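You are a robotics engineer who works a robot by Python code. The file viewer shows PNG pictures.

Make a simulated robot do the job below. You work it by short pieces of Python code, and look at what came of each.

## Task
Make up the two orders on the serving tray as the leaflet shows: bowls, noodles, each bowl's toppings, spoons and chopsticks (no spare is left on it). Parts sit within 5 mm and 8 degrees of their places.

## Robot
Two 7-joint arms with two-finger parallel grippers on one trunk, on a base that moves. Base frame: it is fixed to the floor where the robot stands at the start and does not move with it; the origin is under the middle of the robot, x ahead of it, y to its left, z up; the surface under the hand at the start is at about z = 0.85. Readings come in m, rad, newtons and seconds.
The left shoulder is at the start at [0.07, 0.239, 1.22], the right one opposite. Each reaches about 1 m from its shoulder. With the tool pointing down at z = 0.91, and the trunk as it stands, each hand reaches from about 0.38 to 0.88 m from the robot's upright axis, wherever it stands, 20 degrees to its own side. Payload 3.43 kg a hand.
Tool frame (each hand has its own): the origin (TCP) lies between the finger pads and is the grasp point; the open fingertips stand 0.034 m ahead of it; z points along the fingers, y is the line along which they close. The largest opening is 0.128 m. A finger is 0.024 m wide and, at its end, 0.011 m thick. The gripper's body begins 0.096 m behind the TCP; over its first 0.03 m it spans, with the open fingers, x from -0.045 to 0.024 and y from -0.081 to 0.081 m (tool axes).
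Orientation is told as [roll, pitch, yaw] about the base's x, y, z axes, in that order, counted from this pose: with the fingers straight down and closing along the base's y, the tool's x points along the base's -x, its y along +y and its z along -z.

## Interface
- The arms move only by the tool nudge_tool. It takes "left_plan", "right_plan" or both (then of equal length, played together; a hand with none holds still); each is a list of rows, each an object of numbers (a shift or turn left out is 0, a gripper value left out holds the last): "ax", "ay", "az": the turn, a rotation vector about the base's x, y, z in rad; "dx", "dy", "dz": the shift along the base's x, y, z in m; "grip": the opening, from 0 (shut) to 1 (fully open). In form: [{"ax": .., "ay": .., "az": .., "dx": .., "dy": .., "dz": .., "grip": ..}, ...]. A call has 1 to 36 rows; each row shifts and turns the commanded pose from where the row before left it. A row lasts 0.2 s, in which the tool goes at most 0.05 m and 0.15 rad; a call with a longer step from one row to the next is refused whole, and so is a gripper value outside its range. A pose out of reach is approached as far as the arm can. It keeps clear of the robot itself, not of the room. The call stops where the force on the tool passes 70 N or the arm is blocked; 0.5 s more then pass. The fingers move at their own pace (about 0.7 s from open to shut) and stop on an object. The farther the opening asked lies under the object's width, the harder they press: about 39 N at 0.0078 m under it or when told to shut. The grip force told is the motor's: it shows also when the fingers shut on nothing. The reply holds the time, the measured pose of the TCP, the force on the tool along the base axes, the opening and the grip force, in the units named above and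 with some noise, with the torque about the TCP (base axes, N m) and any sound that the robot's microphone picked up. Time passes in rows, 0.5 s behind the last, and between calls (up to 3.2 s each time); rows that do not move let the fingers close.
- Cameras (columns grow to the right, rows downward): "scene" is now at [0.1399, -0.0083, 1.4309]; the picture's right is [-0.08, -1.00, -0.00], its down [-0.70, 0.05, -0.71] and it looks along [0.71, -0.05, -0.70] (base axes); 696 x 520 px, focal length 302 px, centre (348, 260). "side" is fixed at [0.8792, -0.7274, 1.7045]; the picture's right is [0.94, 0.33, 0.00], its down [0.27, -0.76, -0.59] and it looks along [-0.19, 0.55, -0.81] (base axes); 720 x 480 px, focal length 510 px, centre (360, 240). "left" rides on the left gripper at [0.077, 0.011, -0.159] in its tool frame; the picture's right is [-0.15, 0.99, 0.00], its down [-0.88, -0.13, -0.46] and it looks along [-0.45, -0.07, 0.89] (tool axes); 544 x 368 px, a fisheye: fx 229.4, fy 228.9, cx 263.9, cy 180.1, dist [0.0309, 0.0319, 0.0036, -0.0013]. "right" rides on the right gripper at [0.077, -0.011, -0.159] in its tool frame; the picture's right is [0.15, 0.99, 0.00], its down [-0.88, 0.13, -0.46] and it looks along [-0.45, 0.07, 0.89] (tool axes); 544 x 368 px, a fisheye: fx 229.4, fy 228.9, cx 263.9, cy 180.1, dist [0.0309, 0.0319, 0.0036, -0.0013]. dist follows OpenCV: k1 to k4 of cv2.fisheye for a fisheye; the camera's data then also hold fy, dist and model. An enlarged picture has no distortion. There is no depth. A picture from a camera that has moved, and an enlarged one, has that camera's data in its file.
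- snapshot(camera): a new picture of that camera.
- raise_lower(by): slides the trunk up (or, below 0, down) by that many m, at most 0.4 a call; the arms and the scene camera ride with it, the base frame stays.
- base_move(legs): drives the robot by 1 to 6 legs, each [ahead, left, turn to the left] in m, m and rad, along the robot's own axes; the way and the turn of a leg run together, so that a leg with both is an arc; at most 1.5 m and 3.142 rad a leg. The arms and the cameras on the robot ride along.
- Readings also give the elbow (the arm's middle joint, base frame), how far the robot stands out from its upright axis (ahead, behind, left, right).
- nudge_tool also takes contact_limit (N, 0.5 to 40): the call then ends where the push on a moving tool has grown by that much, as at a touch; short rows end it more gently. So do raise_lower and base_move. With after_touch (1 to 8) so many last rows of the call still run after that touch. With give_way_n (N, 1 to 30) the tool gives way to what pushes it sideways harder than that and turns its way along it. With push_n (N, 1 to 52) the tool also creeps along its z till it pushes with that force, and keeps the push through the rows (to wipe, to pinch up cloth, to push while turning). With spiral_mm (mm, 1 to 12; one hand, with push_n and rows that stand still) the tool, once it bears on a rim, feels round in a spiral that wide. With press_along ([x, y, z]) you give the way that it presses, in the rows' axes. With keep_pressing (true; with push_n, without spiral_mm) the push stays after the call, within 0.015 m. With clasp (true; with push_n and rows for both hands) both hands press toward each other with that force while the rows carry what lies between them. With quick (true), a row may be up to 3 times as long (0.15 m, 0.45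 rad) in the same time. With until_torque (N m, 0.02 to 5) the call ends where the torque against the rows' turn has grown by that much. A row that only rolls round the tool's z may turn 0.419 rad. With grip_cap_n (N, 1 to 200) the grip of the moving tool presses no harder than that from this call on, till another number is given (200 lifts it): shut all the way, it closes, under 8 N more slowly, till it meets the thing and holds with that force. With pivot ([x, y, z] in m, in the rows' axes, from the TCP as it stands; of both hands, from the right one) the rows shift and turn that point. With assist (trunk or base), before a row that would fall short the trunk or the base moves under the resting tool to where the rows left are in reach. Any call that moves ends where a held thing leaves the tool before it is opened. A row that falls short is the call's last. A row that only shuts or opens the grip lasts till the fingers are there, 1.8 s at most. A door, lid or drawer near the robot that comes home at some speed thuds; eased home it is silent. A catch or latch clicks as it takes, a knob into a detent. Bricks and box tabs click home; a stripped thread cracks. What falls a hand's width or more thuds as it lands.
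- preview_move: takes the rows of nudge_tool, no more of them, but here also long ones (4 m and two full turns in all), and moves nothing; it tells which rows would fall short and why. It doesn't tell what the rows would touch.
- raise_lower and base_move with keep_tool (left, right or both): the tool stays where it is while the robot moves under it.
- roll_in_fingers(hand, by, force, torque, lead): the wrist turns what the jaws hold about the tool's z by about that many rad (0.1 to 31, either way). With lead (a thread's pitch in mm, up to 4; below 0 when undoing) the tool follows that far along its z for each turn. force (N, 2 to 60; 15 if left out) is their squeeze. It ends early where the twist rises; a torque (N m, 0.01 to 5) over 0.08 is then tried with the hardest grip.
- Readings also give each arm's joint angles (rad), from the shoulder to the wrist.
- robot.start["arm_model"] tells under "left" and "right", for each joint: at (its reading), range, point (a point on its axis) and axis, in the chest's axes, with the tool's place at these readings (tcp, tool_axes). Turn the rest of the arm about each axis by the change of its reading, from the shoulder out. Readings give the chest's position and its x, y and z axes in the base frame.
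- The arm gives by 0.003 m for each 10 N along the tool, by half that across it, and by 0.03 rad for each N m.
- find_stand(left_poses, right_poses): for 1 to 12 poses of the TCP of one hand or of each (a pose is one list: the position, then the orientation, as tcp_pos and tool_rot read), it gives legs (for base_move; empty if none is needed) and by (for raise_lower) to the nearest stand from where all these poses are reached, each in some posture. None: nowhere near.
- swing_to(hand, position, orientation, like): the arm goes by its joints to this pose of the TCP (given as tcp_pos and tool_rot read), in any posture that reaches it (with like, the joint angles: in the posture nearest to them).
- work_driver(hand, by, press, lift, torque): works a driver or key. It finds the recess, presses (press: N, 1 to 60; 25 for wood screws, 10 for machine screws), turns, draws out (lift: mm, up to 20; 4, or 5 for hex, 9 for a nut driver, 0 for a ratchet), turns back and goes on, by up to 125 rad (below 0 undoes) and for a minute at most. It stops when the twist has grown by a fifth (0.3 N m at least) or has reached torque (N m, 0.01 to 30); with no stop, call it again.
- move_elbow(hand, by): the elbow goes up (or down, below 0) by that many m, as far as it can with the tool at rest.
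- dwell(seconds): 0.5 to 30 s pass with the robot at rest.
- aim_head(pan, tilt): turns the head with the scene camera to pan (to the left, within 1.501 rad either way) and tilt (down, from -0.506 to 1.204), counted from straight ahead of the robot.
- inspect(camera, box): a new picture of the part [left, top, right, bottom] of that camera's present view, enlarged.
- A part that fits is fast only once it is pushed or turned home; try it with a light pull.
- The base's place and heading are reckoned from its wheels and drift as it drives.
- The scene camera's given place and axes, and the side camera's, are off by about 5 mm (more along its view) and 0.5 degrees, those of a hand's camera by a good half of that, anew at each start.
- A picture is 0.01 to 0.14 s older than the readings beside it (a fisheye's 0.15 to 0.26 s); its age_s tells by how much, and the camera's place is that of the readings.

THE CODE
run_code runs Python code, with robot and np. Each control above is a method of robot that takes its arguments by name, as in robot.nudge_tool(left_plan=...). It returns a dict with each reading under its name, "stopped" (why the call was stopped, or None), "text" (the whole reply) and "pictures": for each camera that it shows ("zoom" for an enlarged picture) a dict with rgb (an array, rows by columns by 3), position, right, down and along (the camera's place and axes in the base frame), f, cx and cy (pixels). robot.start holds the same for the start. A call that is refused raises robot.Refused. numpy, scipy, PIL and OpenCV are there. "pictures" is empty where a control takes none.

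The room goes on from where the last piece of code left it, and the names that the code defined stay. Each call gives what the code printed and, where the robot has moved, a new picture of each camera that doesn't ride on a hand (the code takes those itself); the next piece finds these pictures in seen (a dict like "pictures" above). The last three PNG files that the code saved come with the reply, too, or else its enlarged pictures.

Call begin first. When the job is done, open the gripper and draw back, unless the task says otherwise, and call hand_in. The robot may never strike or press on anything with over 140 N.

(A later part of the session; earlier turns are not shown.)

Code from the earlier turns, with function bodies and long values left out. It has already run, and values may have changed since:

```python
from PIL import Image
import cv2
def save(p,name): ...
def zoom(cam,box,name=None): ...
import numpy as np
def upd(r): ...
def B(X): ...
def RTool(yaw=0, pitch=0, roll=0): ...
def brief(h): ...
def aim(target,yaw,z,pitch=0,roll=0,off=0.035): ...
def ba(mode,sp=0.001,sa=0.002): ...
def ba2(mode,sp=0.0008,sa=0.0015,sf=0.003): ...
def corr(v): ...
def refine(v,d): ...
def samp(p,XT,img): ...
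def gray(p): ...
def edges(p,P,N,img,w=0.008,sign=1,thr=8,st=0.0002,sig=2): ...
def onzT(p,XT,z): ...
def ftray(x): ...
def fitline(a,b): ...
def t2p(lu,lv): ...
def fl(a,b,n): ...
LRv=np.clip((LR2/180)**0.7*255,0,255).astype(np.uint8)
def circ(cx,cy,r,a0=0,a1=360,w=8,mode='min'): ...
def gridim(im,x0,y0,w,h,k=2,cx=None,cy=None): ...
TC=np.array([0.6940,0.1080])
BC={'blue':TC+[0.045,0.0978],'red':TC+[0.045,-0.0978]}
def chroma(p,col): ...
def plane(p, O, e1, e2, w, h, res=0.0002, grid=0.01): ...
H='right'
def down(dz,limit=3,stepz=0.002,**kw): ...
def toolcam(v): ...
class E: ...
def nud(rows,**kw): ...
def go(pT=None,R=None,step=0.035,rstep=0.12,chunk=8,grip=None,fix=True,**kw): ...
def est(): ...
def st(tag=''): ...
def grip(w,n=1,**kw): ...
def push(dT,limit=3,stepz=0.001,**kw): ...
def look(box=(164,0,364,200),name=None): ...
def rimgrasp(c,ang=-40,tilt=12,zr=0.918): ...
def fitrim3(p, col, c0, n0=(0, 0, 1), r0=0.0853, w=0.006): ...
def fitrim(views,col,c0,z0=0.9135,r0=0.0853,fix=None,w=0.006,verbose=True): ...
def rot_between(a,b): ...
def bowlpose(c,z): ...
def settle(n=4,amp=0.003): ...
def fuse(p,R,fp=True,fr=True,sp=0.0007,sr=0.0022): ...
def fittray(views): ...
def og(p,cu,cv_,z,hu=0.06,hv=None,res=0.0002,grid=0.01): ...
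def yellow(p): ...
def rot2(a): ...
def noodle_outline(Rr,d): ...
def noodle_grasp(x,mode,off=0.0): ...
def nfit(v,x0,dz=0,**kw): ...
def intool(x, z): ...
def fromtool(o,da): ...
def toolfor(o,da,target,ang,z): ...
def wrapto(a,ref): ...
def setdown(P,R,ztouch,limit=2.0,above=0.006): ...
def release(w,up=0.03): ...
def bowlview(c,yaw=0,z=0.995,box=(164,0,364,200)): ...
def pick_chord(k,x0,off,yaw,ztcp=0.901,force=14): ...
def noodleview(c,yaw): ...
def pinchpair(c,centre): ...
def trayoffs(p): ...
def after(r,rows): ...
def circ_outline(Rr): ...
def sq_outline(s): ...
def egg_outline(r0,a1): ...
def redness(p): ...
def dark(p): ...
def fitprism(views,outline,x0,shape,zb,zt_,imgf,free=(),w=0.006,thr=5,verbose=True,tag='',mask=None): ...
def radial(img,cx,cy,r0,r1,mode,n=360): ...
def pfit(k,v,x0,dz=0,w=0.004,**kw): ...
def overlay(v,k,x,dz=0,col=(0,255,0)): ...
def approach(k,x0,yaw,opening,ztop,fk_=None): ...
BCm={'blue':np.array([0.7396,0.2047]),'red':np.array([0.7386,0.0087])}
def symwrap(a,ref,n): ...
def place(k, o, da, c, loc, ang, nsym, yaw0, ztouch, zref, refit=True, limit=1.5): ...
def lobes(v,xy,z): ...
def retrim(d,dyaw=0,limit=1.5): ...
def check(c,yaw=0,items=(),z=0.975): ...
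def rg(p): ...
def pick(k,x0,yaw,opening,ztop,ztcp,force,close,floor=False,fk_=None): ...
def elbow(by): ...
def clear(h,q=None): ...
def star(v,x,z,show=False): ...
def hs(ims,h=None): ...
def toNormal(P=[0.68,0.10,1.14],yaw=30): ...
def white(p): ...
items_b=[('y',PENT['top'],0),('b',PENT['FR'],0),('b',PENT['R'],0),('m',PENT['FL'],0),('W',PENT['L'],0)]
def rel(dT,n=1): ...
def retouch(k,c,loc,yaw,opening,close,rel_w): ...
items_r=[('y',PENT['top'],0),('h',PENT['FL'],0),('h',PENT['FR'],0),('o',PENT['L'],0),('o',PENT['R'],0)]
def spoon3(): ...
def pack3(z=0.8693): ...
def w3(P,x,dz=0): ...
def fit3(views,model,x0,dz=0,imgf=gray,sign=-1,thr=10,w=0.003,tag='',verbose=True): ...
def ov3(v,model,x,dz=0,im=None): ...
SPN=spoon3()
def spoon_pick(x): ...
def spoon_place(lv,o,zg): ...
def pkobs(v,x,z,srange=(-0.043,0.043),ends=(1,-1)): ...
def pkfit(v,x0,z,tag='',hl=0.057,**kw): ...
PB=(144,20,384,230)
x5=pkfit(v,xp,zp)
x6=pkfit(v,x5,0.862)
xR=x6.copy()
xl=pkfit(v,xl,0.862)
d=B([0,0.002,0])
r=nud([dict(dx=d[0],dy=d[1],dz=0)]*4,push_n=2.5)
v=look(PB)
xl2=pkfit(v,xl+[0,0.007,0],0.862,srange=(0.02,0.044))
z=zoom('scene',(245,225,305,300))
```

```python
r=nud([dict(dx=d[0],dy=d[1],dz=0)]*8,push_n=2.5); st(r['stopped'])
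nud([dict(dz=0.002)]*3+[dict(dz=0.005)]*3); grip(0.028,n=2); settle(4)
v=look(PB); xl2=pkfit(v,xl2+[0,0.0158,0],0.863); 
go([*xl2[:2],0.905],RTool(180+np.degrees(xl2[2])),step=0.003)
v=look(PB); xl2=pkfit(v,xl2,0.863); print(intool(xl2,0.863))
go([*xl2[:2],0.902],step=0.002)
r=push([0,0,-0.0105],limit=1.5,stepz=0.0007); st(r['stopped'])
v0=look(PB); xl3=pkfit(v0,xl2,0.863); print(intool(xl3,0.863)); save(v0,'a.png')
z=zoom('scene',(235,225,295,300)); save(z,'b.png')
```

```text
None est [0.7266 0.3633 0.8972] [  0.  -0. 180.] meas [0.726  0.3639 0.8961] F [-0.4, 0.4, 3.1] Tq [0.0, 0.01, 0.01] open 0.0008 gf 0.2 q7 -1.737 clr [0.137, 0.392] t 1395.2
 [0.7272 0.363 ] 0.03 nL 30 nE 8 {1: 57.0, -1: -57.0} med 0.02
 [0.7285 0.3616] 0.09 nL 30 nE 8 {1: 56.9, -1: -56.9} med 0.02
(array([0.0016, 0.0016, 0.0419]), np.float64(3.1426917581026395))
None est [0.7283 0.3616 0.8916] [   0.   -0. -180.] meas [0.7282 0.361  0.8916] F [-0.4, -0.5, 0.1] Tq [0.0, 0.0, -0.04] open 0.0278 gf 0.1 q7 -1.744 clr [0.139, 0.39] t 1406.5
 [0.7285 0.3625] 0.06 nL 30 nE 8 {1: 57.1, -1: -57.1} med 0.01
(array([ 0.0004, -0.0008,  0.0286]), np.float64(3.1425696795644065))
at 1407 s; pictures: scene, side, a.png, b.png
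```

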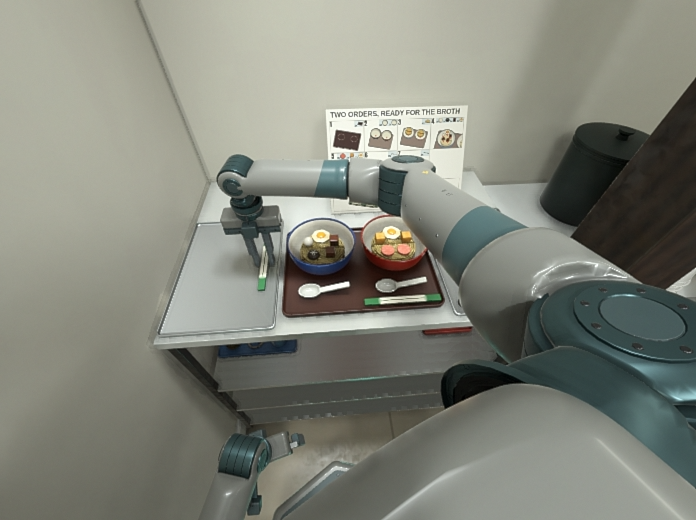

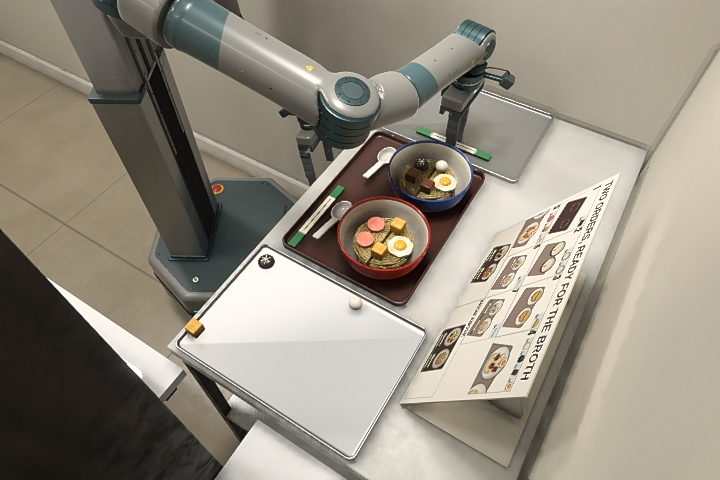

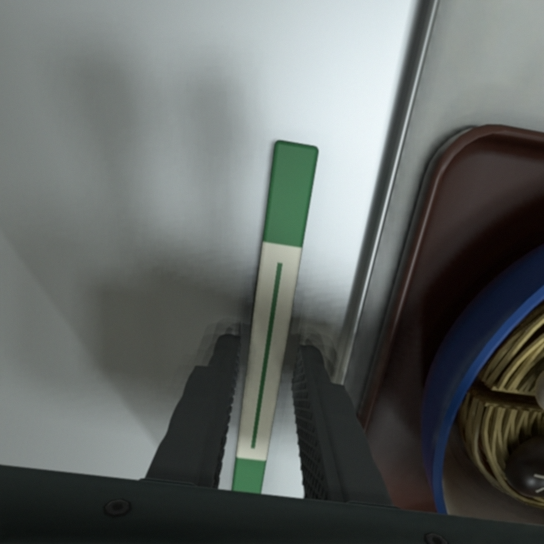

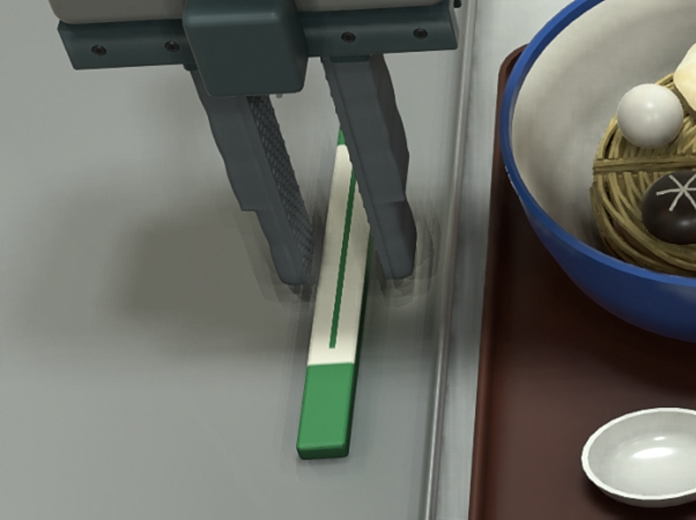

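```python
rel([0,0.0008,-0.0005]); grip(0,n=2,grip_cap_n=12); st(); zg=est()[0][2]
v1=look(PB); x4=pkfit(v1,xl3,0.863); o,da=intool(x4,0.863); print(o,np.degrees(da))
P0=est()[0]; go(P0+[0,0,0.01],step=0.003,fix=False); go([P0[0],P0[1],0.99],step=0.02,fix=False); st()
v2=look(PB); xp,zp=fromtool(o,da); x5=pkfit(v2,xp,zp); o2,da2=intool(x5,zp); print(o2,np.degrees(da2)); assert np.linalg.norm(o2-o)<0.001
tgt=np.array([0.5738+0.0035,0.2040]); P,R=toolfor(o,da,tgt,-np.pi/2,0.99); print(P)
go(P,R,step=0.025,rstep=0.1,chunk=4,fix=False); brief(H)
go([*P[:2],0.965],R,step=0.012); settle(4); go([*P[:2],0.96],R,step=0.003)
r=push([0,0,-0.052],limit=2,stepz=0.003); assert not r['stopped'],r['stopped']
st(); v=look((124,0,404,230)); print(trayoffs(v)); xp,zp=fromtool(o,da); x5=pkfit(v,xp,zp); print(zp,intool(x5,zp))
xr=pkfit(v,xR,0.862,tag='right pack')
save(v,'a.png'); Image.fromarray(og(v,0.58,0.12,0.862,0.045,0.07,res=0.00015)).save('b.png')
z=zoom('scene',(275,260,375,335)); save(z,'c.png')
```

```text
est [0.728  0.3623 0.8909] [   0.   -0. -180.] meas [0.7274 0.3613 0.8909] F [0.6, 0.8, -0.5] Tq [-0.04, 0.04, 0.02] open 0.0174 gf 10.4 q7 -1.742 clr [0.139, 0.391] t 1409.0
 [0.7277 0.3621] -0.04 nL 30 nE 8 {1: 57.2, -1: -57.2} med 0.01
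[-0.0002  0.0003  0.0279] 179.94924608204562
 est [0.7283 0.363  0.991 ] [   0.1   -0.  -180. ] meas [0.7287 0.3639 0.9924] F [-0.3, -1.0, 0.3] Tq [-0.01, 0.01, 0.01] open 0.0174 gf 10.8 q7 -1.702 clr [0.137, 0.39] t 1412.3
 [0.728  0.3632] 359.94 nL 27 nE 8 {1: 57.2, -1: -57.2} med 0.01
[-0.0002  0.0003  0.0279] 179.94803993302747
[0.5776 0.2038 0.99  ]
right T [0.5759 0.2014 0.9877] rpy [-0.2  0.4 89.9] F [-0.5, -0.4, 0.2] open 0.0174 gf 11.1 elb [ 0.62 -0.13  1.17] clr (np.float64(0.333), np.float64(0.235)) q [ 1.14  0.87 -1.2   2.23  1.37 -1.77  0.25] t 1417.9
 est [0.5781 0.2036 0.9071] [ 0.   0.  90.1] meas [0.5792 0.2034 0.9057] F [0.2, 0.1, 0.0] Tq [0.0, 0.03, -0.01] open 0.0174 gf 11.2 q7 0.183 clr [0.334, 0.227] t 1426.5
{'front': -1.2}
 [0.5781 0.204 ] 269.99 nL 21 nE 8 {1: 57.2, -1: -57.2} med 0.02
0.8791315144126435 (array([-0.0003,  0.0002,  0.0279]), np.float64(3.14036582129313))
right pack [0.5744 0.011 ] -90.23 nL 7 nE 4 {-1: -57.0} med 0.01
at 1427 s; pictures: scene, side, a.png, b.png, c.png
```

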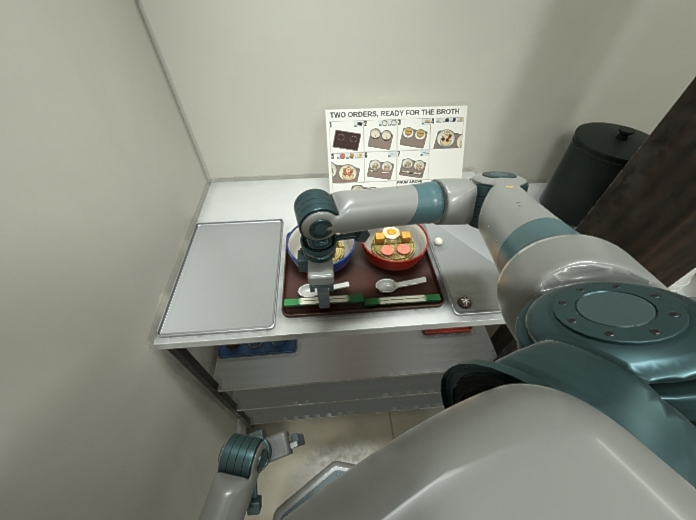

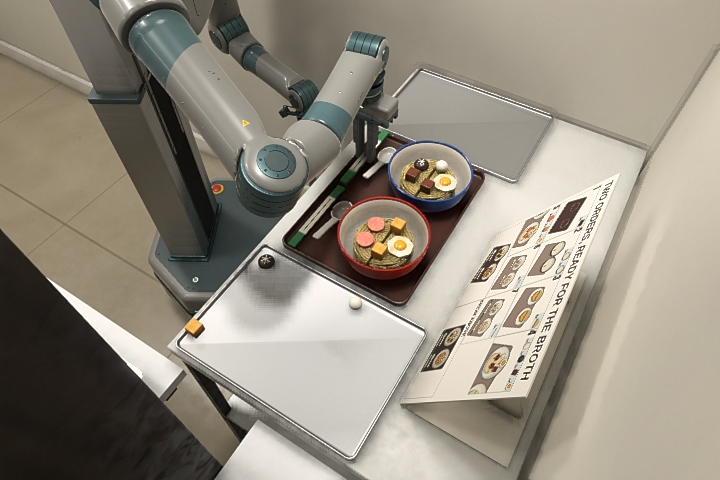

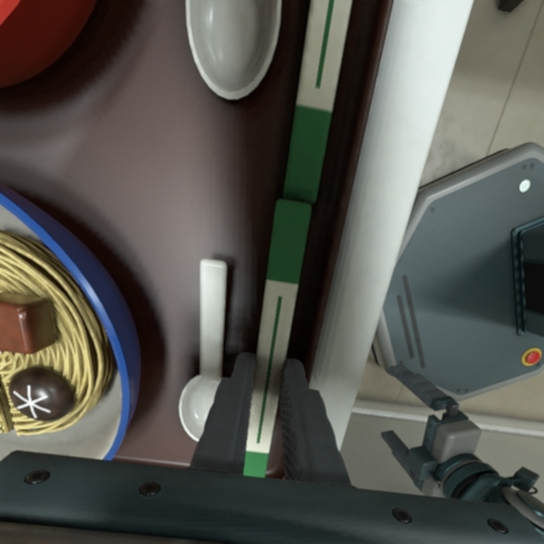

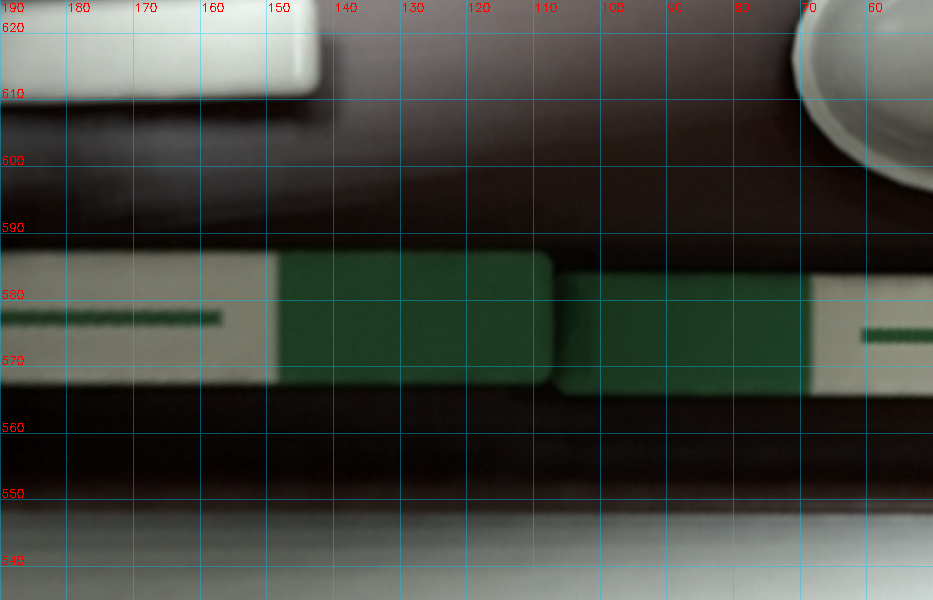

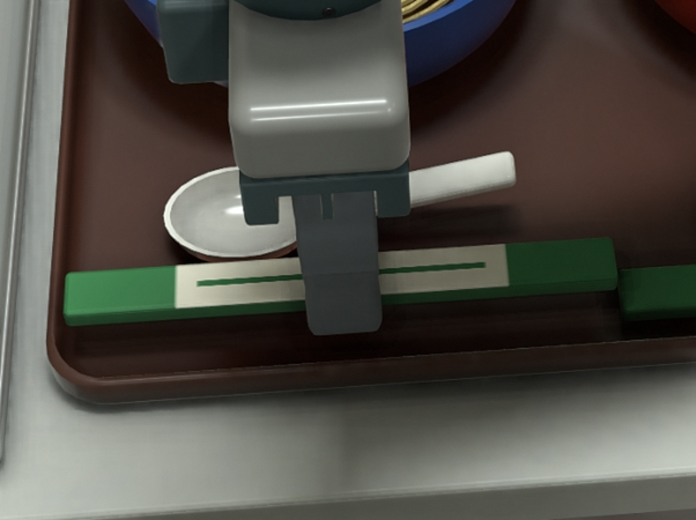

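```python
rel([-0.001,-0.001,0]); 
r=push([0,0,-0.008],limit=1.2,stepz=0.0007); st(r['stopped'])
def relcheck():
    v=look((124,0,404,230)); to=trayoffs(v); xp,zp=fromtool(o,da); x5=pkfit(v,xp,zp); xr=pkfit(v,xR,0.862,tag='right pack'); print(to,zp,intool(x5,zp),'gap mm',(x5[1]-xr[1]-0.19)*1e3,'du',(x5[0]-xr[0])*1e3); return v,x5,xr
v,x5,xr=relcheck()
if not r['stopped']:
    gap=x5[1]-xr[1]-0.19
    if abs(gap-0.0018)>0.0004: rel([0,0.0018-gap,0]); v,x5,xr=relcheck()
    r=push([0,0,-0.012],limit=1.2,stepz=0.0005); st(r['stopped']); v,x5,xr=relcheck()
save(v,'a.png'); Image.fromarray(og(v,0.58,0.12,0.862,0.045,0.07,res=0.00015)).save('b.png')
z=zoom('scene',(275,260,375,335)); save(z,'c.png')
```

```text
None est [0.5773 0.2022 0.899 ] [-0.  -0.  90.1] meas [0.577  0.2008 0.8989] F [0.6, 0.6, 0.8] Tq [0.0, 0.03, -0.01] open 0.0174 gf 11.0 q7 0.183 clr [0.335, 0.225] t 1430.3
 [0.5771 0.2027] 269.99 nL 20 nE 8 {1: 57.2, -1: -57.2} med 0.02
right pack [0.5754 0.0114] -90.16 nL 7 nE 4 {-1: -57.0} med 0.01
{'front': -0.2} 0.8710518803934187 (array([-0.0003,  0.0002,  0.0279]), np.float64(3.140575878794527)) gap mm 1.2907587019684863 du 1.7365314538656529
 [0.5771 0.2034] 270.0 nL 21 nE 8 {1: 57.3, -1: -57.3} med 0.02
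right pack [0.5752 0.0112] -89.99 nL 6 nE 4 {-1: -57.0} med 0.02
{'front': -0.4} 0.8709086911390549 (array([-0.0003,  0.0002,  0.0279]), np.float64(3.1405755104514106)) gap mm 2.1322916821178426 du 1.9080857876139223
stopped in row 18 (right hand): the force on the tool changed by as much as was asked; the commanded pose now lies on the row's line, as far along as the tool got est [0.5779 0.2032 0.8898] [-0.  -0.1 90.1] meas [0.5789 0.2036 0.8898] F [0.4, -0.1, 0.5] Tq [-0.05, 0.02, 0.01] open 0.0174 gf 11.5 q7 0.176 clr [0.334, 0.226] t 1435.8
 [0.5776 0.2036] 269.97 nL 19 nE 8 {1: 57.2, -1: -57.2} med 0.02
right pack [0.5752 0.0115] -90.03 nL 5 nE 4 {-1: -57.0} med 0.01
{'front': -0.4} 0.8619704562245264 (array([-0.0003,  0.0002,  0.0279]), np.float64(3.139965686567346)) gap mm 2.1015674425898245 du 2.4035177997167034
at 1436 s; pictures: scene, side, a.png, b.png, c.png
```

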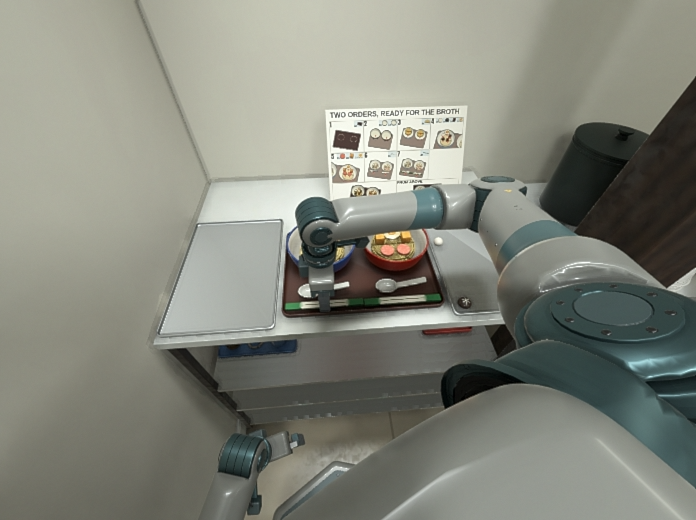

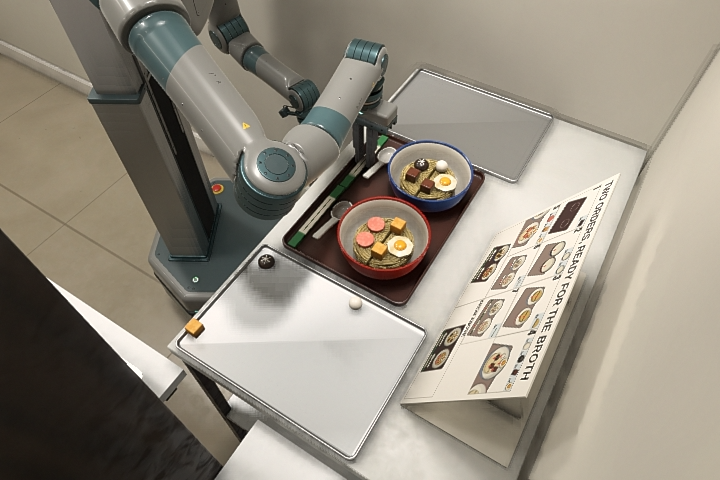

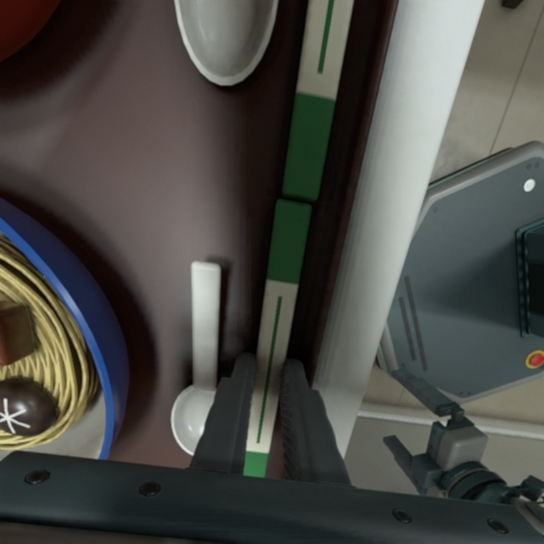

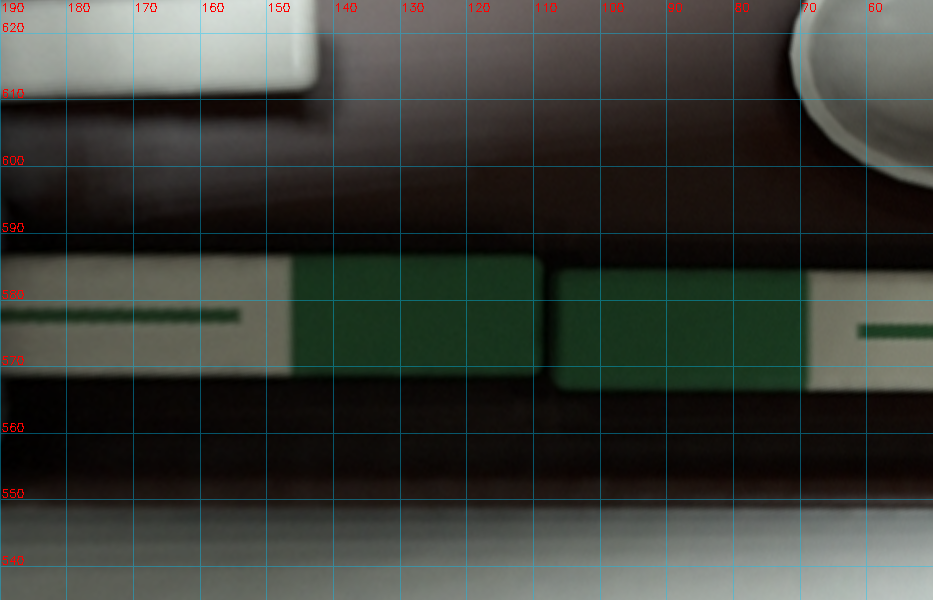

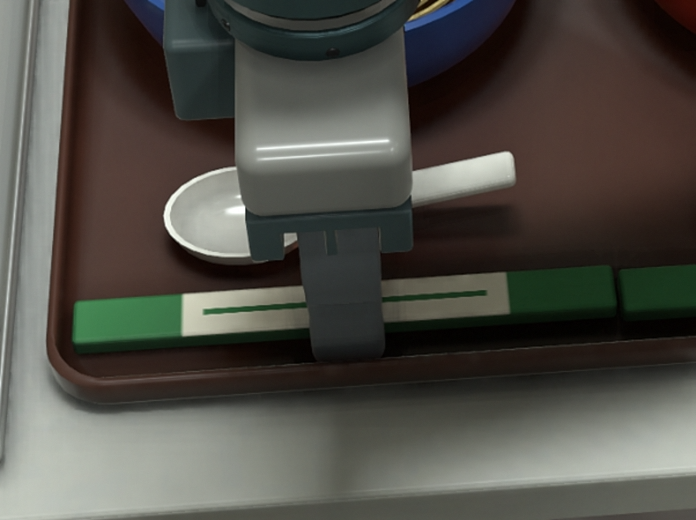

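```python
r=push([0,0,0.0015],limit=2,stepz=0.0008)
r=push([-0.0017,0,0],limit=1.2,stepz=0.0004); st(r['stopped'])
r=push([0,0,-0.004],limit=1.2,stepz=0.0004); st(r['stopped'])
v,x5,xr=relcheck()
dd=B([0.0004,0,0]); nud([dict(dx=dd[0],dy=dd[1],grip=0.021/0.128)]+[dict(grip=0.021/0.128)]*3); upd(robot.dwell(seconds=0.7)); st('open')
r=push([0,0,0.02],limit=2.5,stepz=0.001); st(r['stopped'])
v=look((124,0,404,230)); print(trayoffs(v)); xL=pkfit(v,x5,0.862); xr=pkfit(v,xR,0.862)
save(v,'a.png'); Image.fromarray(og(v,0.58,0.12,0.862,0.045,0.07,res=0.00015)).save('b.png')
```

```text
None est [0.5758 0.2032 0.8913] [-0.  -0.1 90.1] meas [0.5753 0.2033 0.892 ] F [0.8, 0.2, 0.6] Tq [-0.02, 0.04, -0.02] open 0.0174 gf 11.5 q7 0.182 clr [0.333, 0.227] t 1438.4
stopped in row 5 (right hand): the force on the tool changed by as much as was asked; the commanded pose now lies on the row's line, as far along as the tool got est [0.5759 0.2023 0.8904] [-0.  -0.1 90.1] meas [0.576  0.2004 0.8904] F [-0.3, -0.3, 0.8] Tq [-0.03, -0.01, 0.01] open 0.0174 gf 11.4 q7 0.178 clr [0.335, 0.226] t 1440.0
 [0.5756 0.2027] 269.98 nL 19 nE 8 {1: 57.2, -1: -57.2} med 0.02
right pack [0.5749 0.0113] -90.29 nL 5 nE 4 {-1: -57.0} med 0.01
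{'front': -0.6} 0.8624454443986121 (array([-0.0002,  0.0002,  0.0279]), np.float64(3.140009719874583)) gap mm 1.3522774620699785 du 0.6972548021003666
open est [0.5763 0.2025 0.8901] [-0.  -0.1 90.1] meas [0.5766 0.2025 0.8892] F [0.0, -0.4, 0.0] Tq [-0.05, 0.01, -0.01] open 0.0213 gf 0.0 q7 0.178 clr [0.334, 0.226] t 1442.1
None est [0.5762 0.2028 0.9102] [-0.  -0.1 90.1] meas [0.5761 0.2037 0.9104] F [-0.1, -0.3, 0.5] Tq [-0.01, 0.0, -0.01] open 0.0213 gf 0.0 q7 0.19 clr [0.333, 0.228] t 1446.5
{'front': -0.6}
 [0.5751 0.2017] 270.01 nL 23 nE 8 {1: 57.0, -1: -57.0} med 0.03
 [0.5748 0.0109] -90.28 nL 8 nE 4 {-1: -57.0} med 0.01
at 1447 s; pictures: scene, side, a.png, b.png
```

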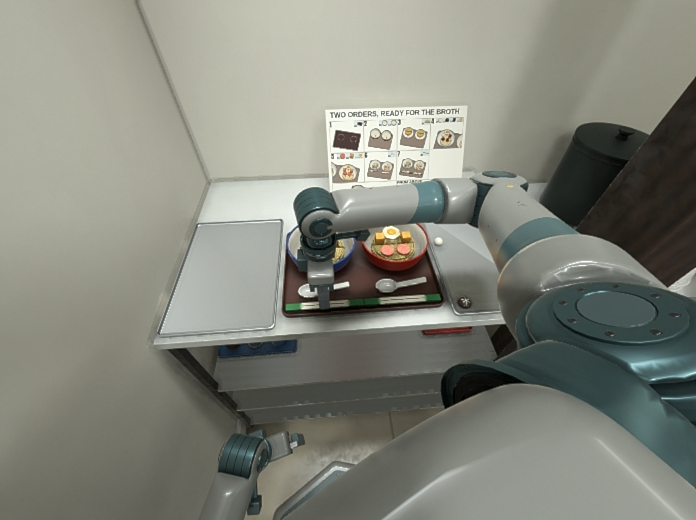

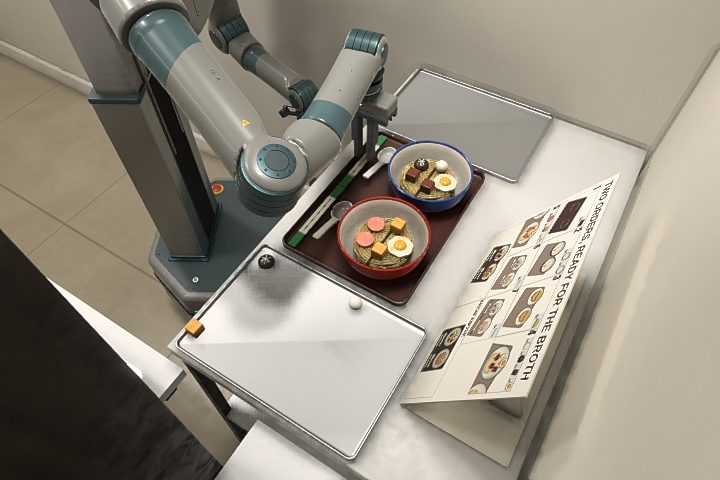

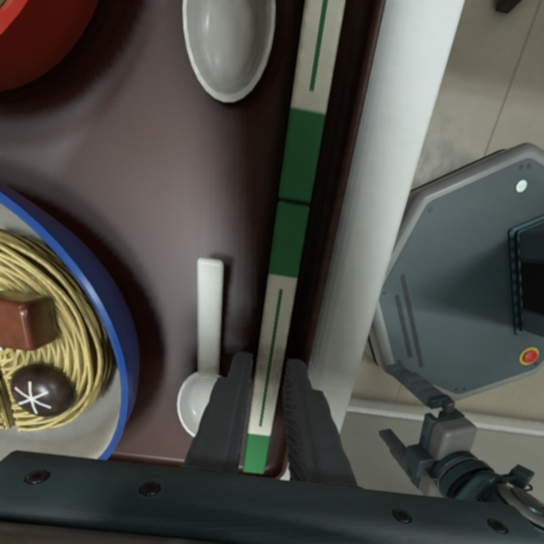

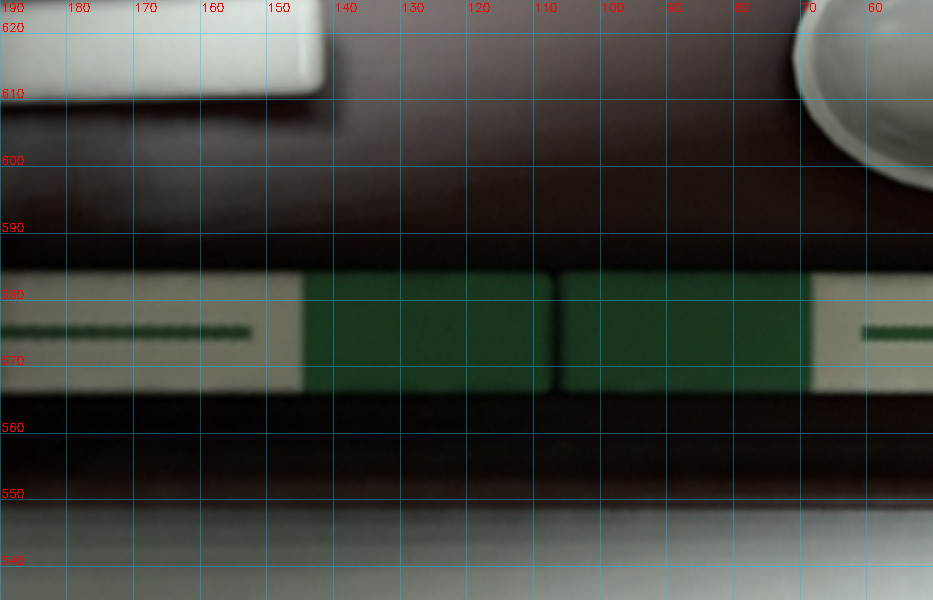

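```python
go([*est()[0][:2],0.99],step=0.02,fix=False)
FV=[]
for vv_,xx,sp in[(0.215,xL,0.1312),(0.03,xR,-0.0623)]:
    Pv,Rv=aim([0.59,vv_,0.86],90,1.02); go(Pv,Rv,grip=0.128,chunk=4); v=look((144,0,384,200)); FV.append(v)
    print(trayoffs(v)); y=pkfit(v,xx,0.862); print('pack off',(y[:2]-[0.5738,0.2038 if vv_>0.1 else 0.0122])*1e3)
    t_=TC+[-0.0778,sp]; y=fit3(v,SPN,[*t_,-np.pi/2]); print('spoon off',(y[:2]-t_)*1e3)
v_b,cb=check(list(BCm)[0],90,items_b if 'b' in str(list(BCm)[0]).lower()[:1] else items_r); print(list(BCm),cb,BCm,BC)
hs([og(FV[0],0.60,0.205,0.862,0.06,0.115,res=0.0003),og(FV[1],0.60,0.01,0.862,0.06,0.115,res=0.0003)]).save('a.png'); save(v_b,'b.png')
```

```text
{'front': -0.6, 'left': -0.5}
 [0.5752 0.2021] 269.93 nL 30 nE 8 {1: 57.2, -1: -57.2} med 0.02
pack off [ 1.432  -1.6561]
 [0.6159 0.239 ] -90.26 n 100 med 0.22
spoon off [-0.2665 -0.1522]
{'front': -0.4, 'right': -0.5}
 [0.575  0.0122] -90.26 nL 30 nE 8 {1: 57.1, -1: -57.1} med 0.02
pack off [ 1.2378 -0.0208]
 [0.6159 0.0456] -90.23 n 100 med 0.2
spoon off [-0.3139 -0.082 ]
blue y off bowl mm [0.4 0.8] deg 0.0
blue b off bowl mm [-1.2 -0.1] deg 0.3
blue b off bowl mm [1.  0.7] deg -0.5
blue m off bowl mm [-1.4  0.1] deg 0.0
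blue W off bowl mm [ 0.2 -0.4] deg 0.0
['blue', 'red'] [0.7406 0.2058] {'blue': array([0.7396, 0.2047]), 'red': array([0.7386, 0.0087])} {'blue': array([0.739 , 0.2058]), 'red': array([0.739 , 0.0102])}
at 1457 s; pictures: scene, side, a.png, b.png
```

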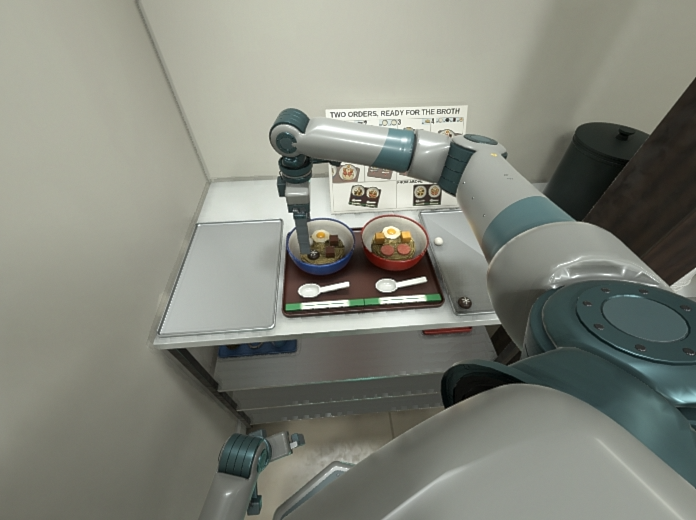

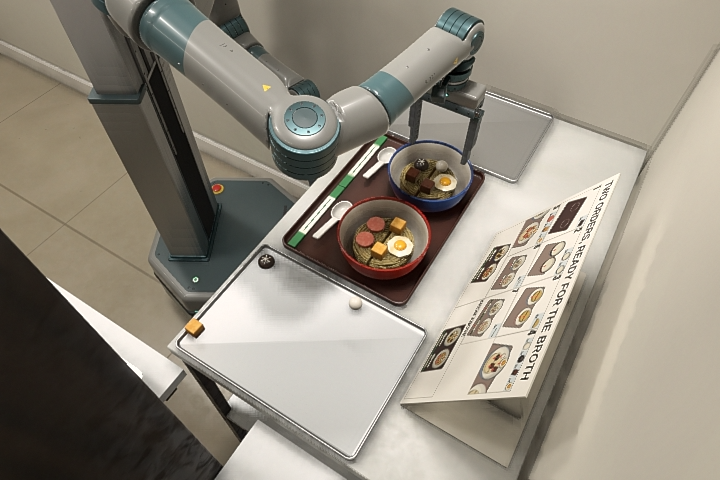

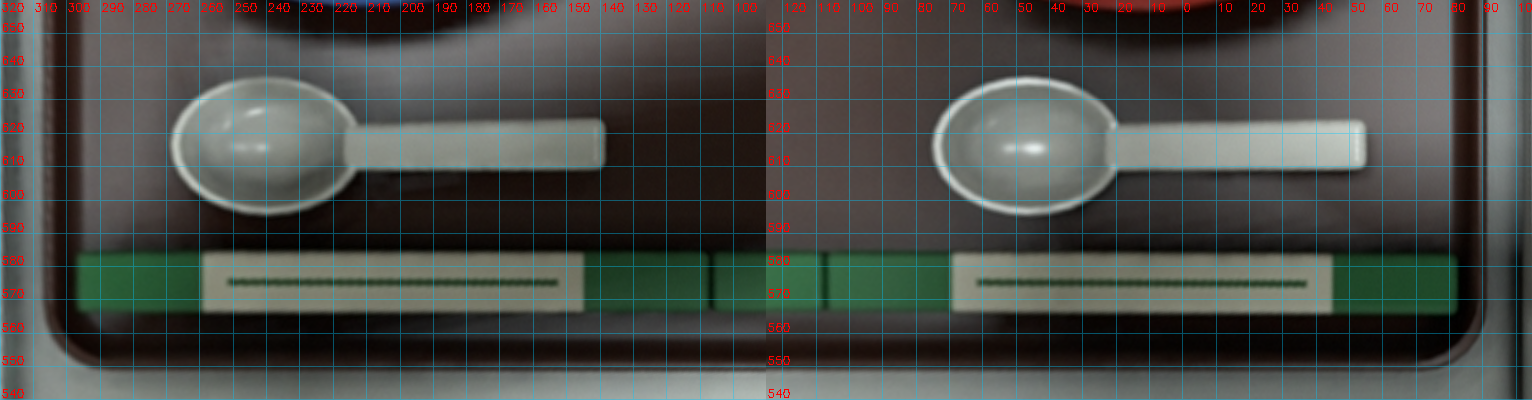

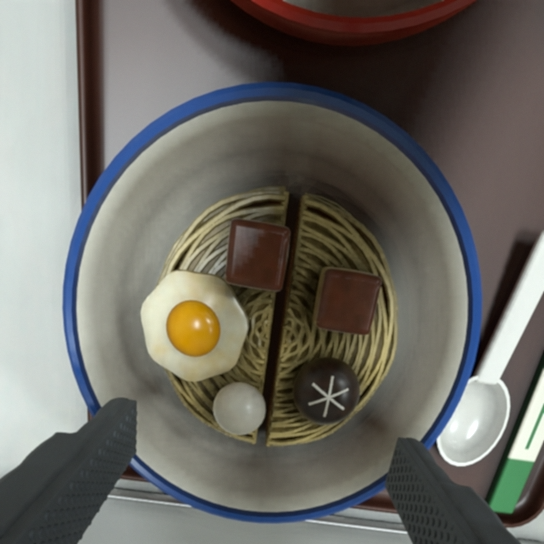

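```python
def slide(c,dT):
    go([*est()[0][:2],max(0.99,est()[0][2])],step=0.02,fix=False); go([*c,0.99],RTool(90),chunk=4,fix=False); grip(0,n=1,grip_cap_n=8)
    go([*c,0.96],RTool(90),step=0.012); r=push([0,0,-0.052],limit=2,stepz=0.003); assert not r['stopped'],r['stopped']
    settle(2); go([*c,0.905],step=0.003)
    r=push([0,0,-0.013],limit=1.3,stepz=0.0006); st(r['stopped']); assert r['stopped'] and abs(est()[0][2]-0.896)<0.003
    v=look((124,0,404,230)); a=pkfit(v,[*c,-np.pi/2],0.862,srange=(0.02,0.044),ends=(1,)); t0=trayoffs(v)
    d=B([dT[0],dT[1],0])/3; r=nud([dict(dz=0)]+[dict(dx=d[0],dy=d[1],dz=0)]*3+[dict(dz=0)],push_n=2.2); st(r['stopped'])
    nud([dict(dz=0.002)]*3+[dict(dz=0.005)]*2); go([*c,0.99],step=0.02,fix=False)
    Pv,Rv=aim([0.59,c[1]+0.012,0.86],90,1.02); go(Pv,Rv,grip=0.128,chunk=4); v=look((144,0,384,200)); to=trayoffs(v); y=pkfit(v,[*c,-np.pi/2],0.862)
    print(to,'pack off',(y[:2]-[0.5738,0.2038 if c[1]>0.1 else 0.0122])*1e3); return v
FV[0]=slide([0.5755,0.2024],[-0.0017,0.001])
FV[1]=slide([0.5753,0.0122],[-0.0014,-0.0002])
hs([og(FV[0],0.60,0.205,0.862,0.06,0.115,res=0.0003),og(FV[1],0.60,0.01,0.862,0.06,0.115,res=0.0003)]).save('a.png')
```

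```text
stopped in row 17 (right hand): the force on the tool changed by as much as was asked; the commanded pose now lies on the row's line, as far along as the tool got est [0.5758 0.2024 0.8969] [ 0.  0. 90.] meas [0.5762 0.2023 0.8969] F [0.2, 0.7, 0.0] Tq [0.01, 0.03, 0.01] open 0.0001 gf 30.5 q7 0.194 clr [0.334, 0.227] t 1476.9
 [0.5752 0.2016] -90.0 nL 30 nE 4 {1: 57.0} med 0.02
None est [0.5743 0.2034 0.8971] [ 0.  0. 90.] meas [0.5753 0.2037 0.8977] F [0.8, -0.2, 3.0] Tq [-0.02, -0.03, 0.03] open 0.0001 gf 30.9 q7 0.199 clr [0.333, 0.228] t 1478.7
 [0.5737 0.2043] -89.82 nL 30 nE 8 {1: 57.1, -1: -57.1} med 0.02
{'front': -0.6, 'left': 1.0} pack off [-0.1144  0.4782]
stopped in row 15 (right hand): the force on the tool changed by as much as was asked; the commanded pose now lies on the row's line, as far along as the tool got est [0.5753 0.0125 0.8955] [ 0.  0. 90.] meas [0.5758 0.013  0.8955] F [0.8, -0.1, 0.3] Tq [0.02, -0.02, 0.02] open 0.0002 gf 8.6 q7 -0.054 clr [0.523, 0.053] t 1503.4
 [0.5751 0.0106] -90.15 nL 30 nE 4 {1: 57.0} med 0.01
None est [0.574  0.0129 0.8961] [ 0. -0. 90.] meas [0.574  0.0132 0.8971] F [0.7, 0.0, 3.2] Tq [-0.01, -0.03, 0.02] open 0.0002 gf 9.3 q7 -0.051 clr [0.523, 0.053] t 1505.1
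 [0.5725 0.0104] -90.07 nL 30 nE 8 {1: 57.1, -1: -57.1} med 0.02
{'front': -1.2, 'right': -1.9} pack off [-1.2928 -1.7593]
at 1510 s; pictures: scene, side, a.png
```

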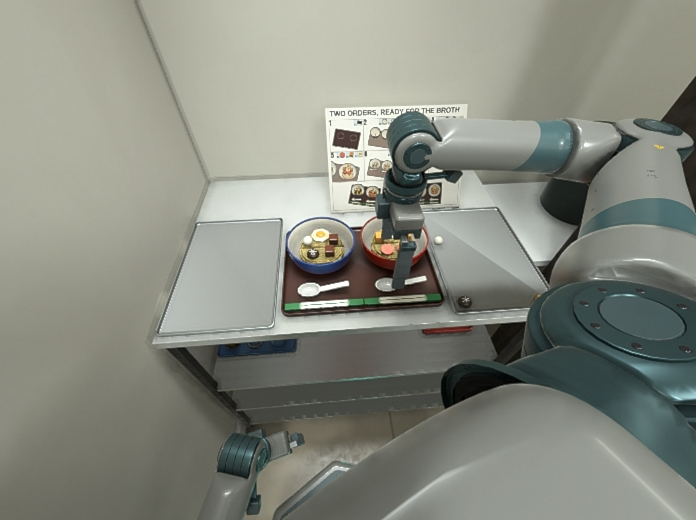

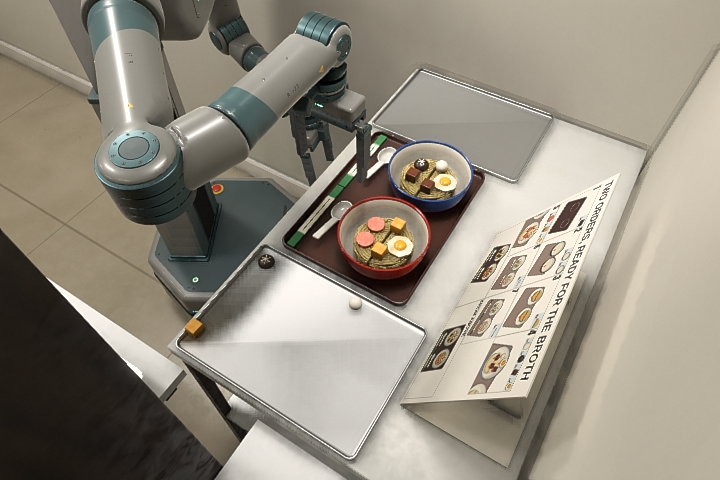

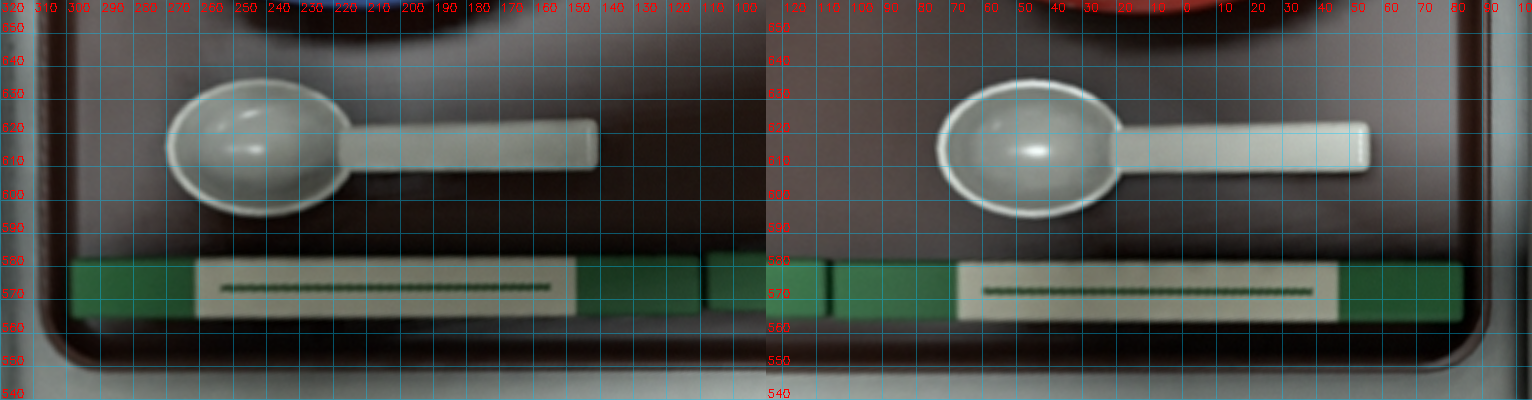

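```python
v_r,cr=check('red',90,items_r); print(cr,BC['red'],trayoffs(v_r)); save(v_r,'b.png')
go([*est()[0][:2],1.03],step=0.02,fix=False)
Pv,Rv=aim([0.694,0.108,0.86],90,1.13); print(Pv); go(Pv,Rv,grip=0.128,chunk=4); st()
v=look((134,0,394,240))
im=plane(v,[0.694,0.108,0.8657],[0,-1,0],[1,0,0],0.42,0.31,0.0005,0)
hs([im,cv2.resize(LRv,(840,620))]).save('a.png')
```

```text
red y off bowl mm [ 0.5 -0.2] deg 0.0
red h off bowl mm [-0.1  0.3] deg 0.0
red h off bowl mm [0.1 0.1] deg 0.0
red o off bowl mm [0.5 1.5] deg 1.1
red o off bowl mm [-0.6 -0.4] deg 0.9
[0.7387 0.0085] [0.739  0.0102] {'right': -0.7}
[0.7012 0.1154 1.13  ]
 est [0.7017 0.1148 1.1305] [ 0.  0. 90.] meas [0.7027 0.1137 1.1315] F [-0.8, 0.1, 0.1] Tq [0.02, 0.0, 0.0] open 0.1279 gf 0.1 q7 -0.173 clr [0.422, 0.163] t 1515.5
at 1516 s; pictures: scene, side, b.png, a.png
```

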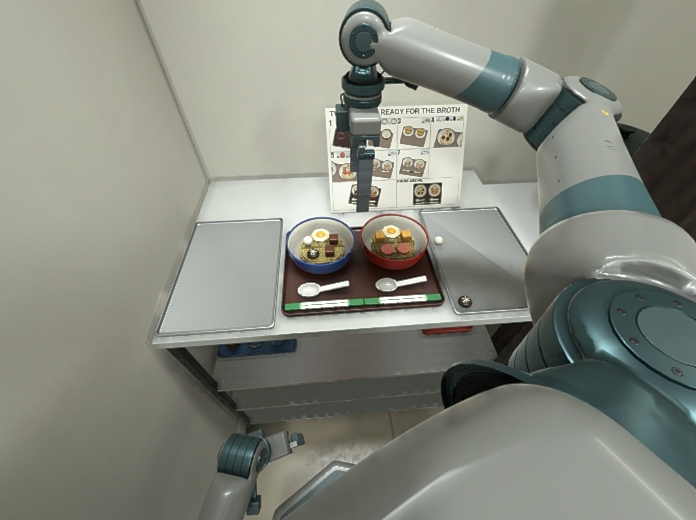

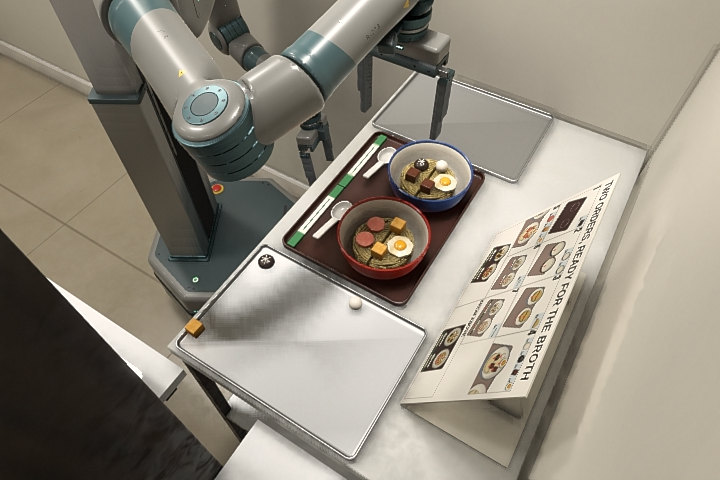

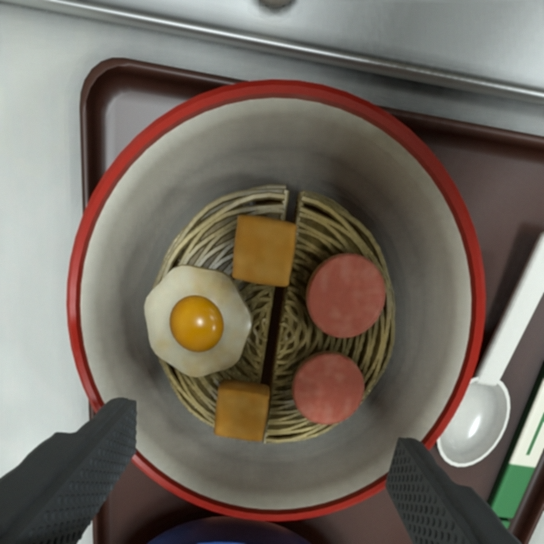

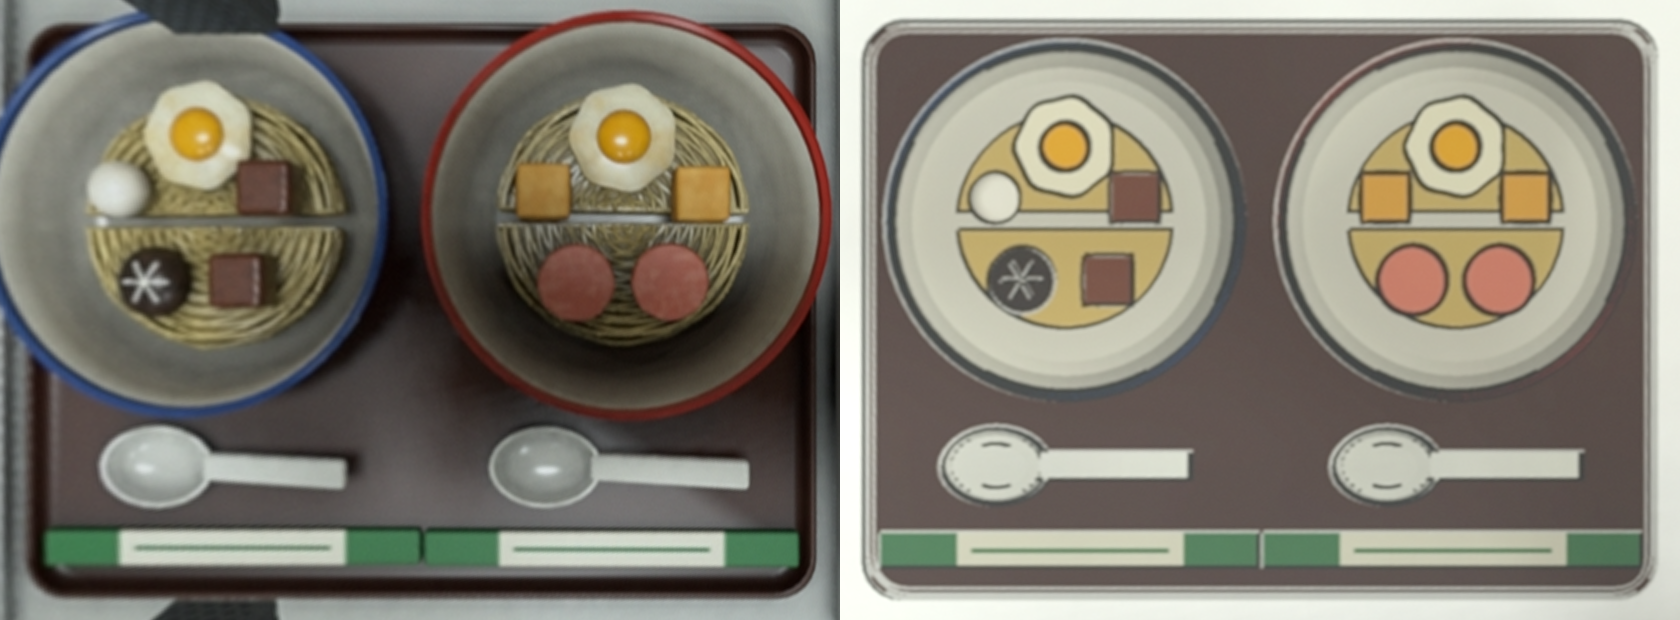

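```python
go([0.54,0.20,1.15],RTool(90),step=0.03,chunk=3,fix=False); upd(robot.dwell(seconds=5)); brief(H); brief('left')
z=zoom('side',(270,105,510,315)); save(z,'a.png')
z=zoom('scene',(270,195,480,330)); save(z,'b.png')
```

```text
right T [0.5412 0.2026 1.1502] rpy [ 0.1  0.1 90. ] F [0.1, -0.4, 0.9] open 0.1279 gf 0.0 elb [ 0.64 -0.11  1.32] clr (np.float64(0.335), np.float64(0.248)) q [ 1.69  0.87 -1.35  2.28  1.84 -1.76  0.41] t 1524.1
left T [0.3281 0.3556 0.5808] rpy [-6.  -9.8 14.6] F [0.4, 0.2, 0.2] open 0.1279 gf 0.0 elb [-0.05  0.45  0.85] clr (np.float64(0.058), np.float64(0.749)) q [-0.05  0.18 -0.79  1.73  0.09 -1.36  0.5 ] t 1524.1
at 1524 s; pictures: scene, side, a.png, b.png
```

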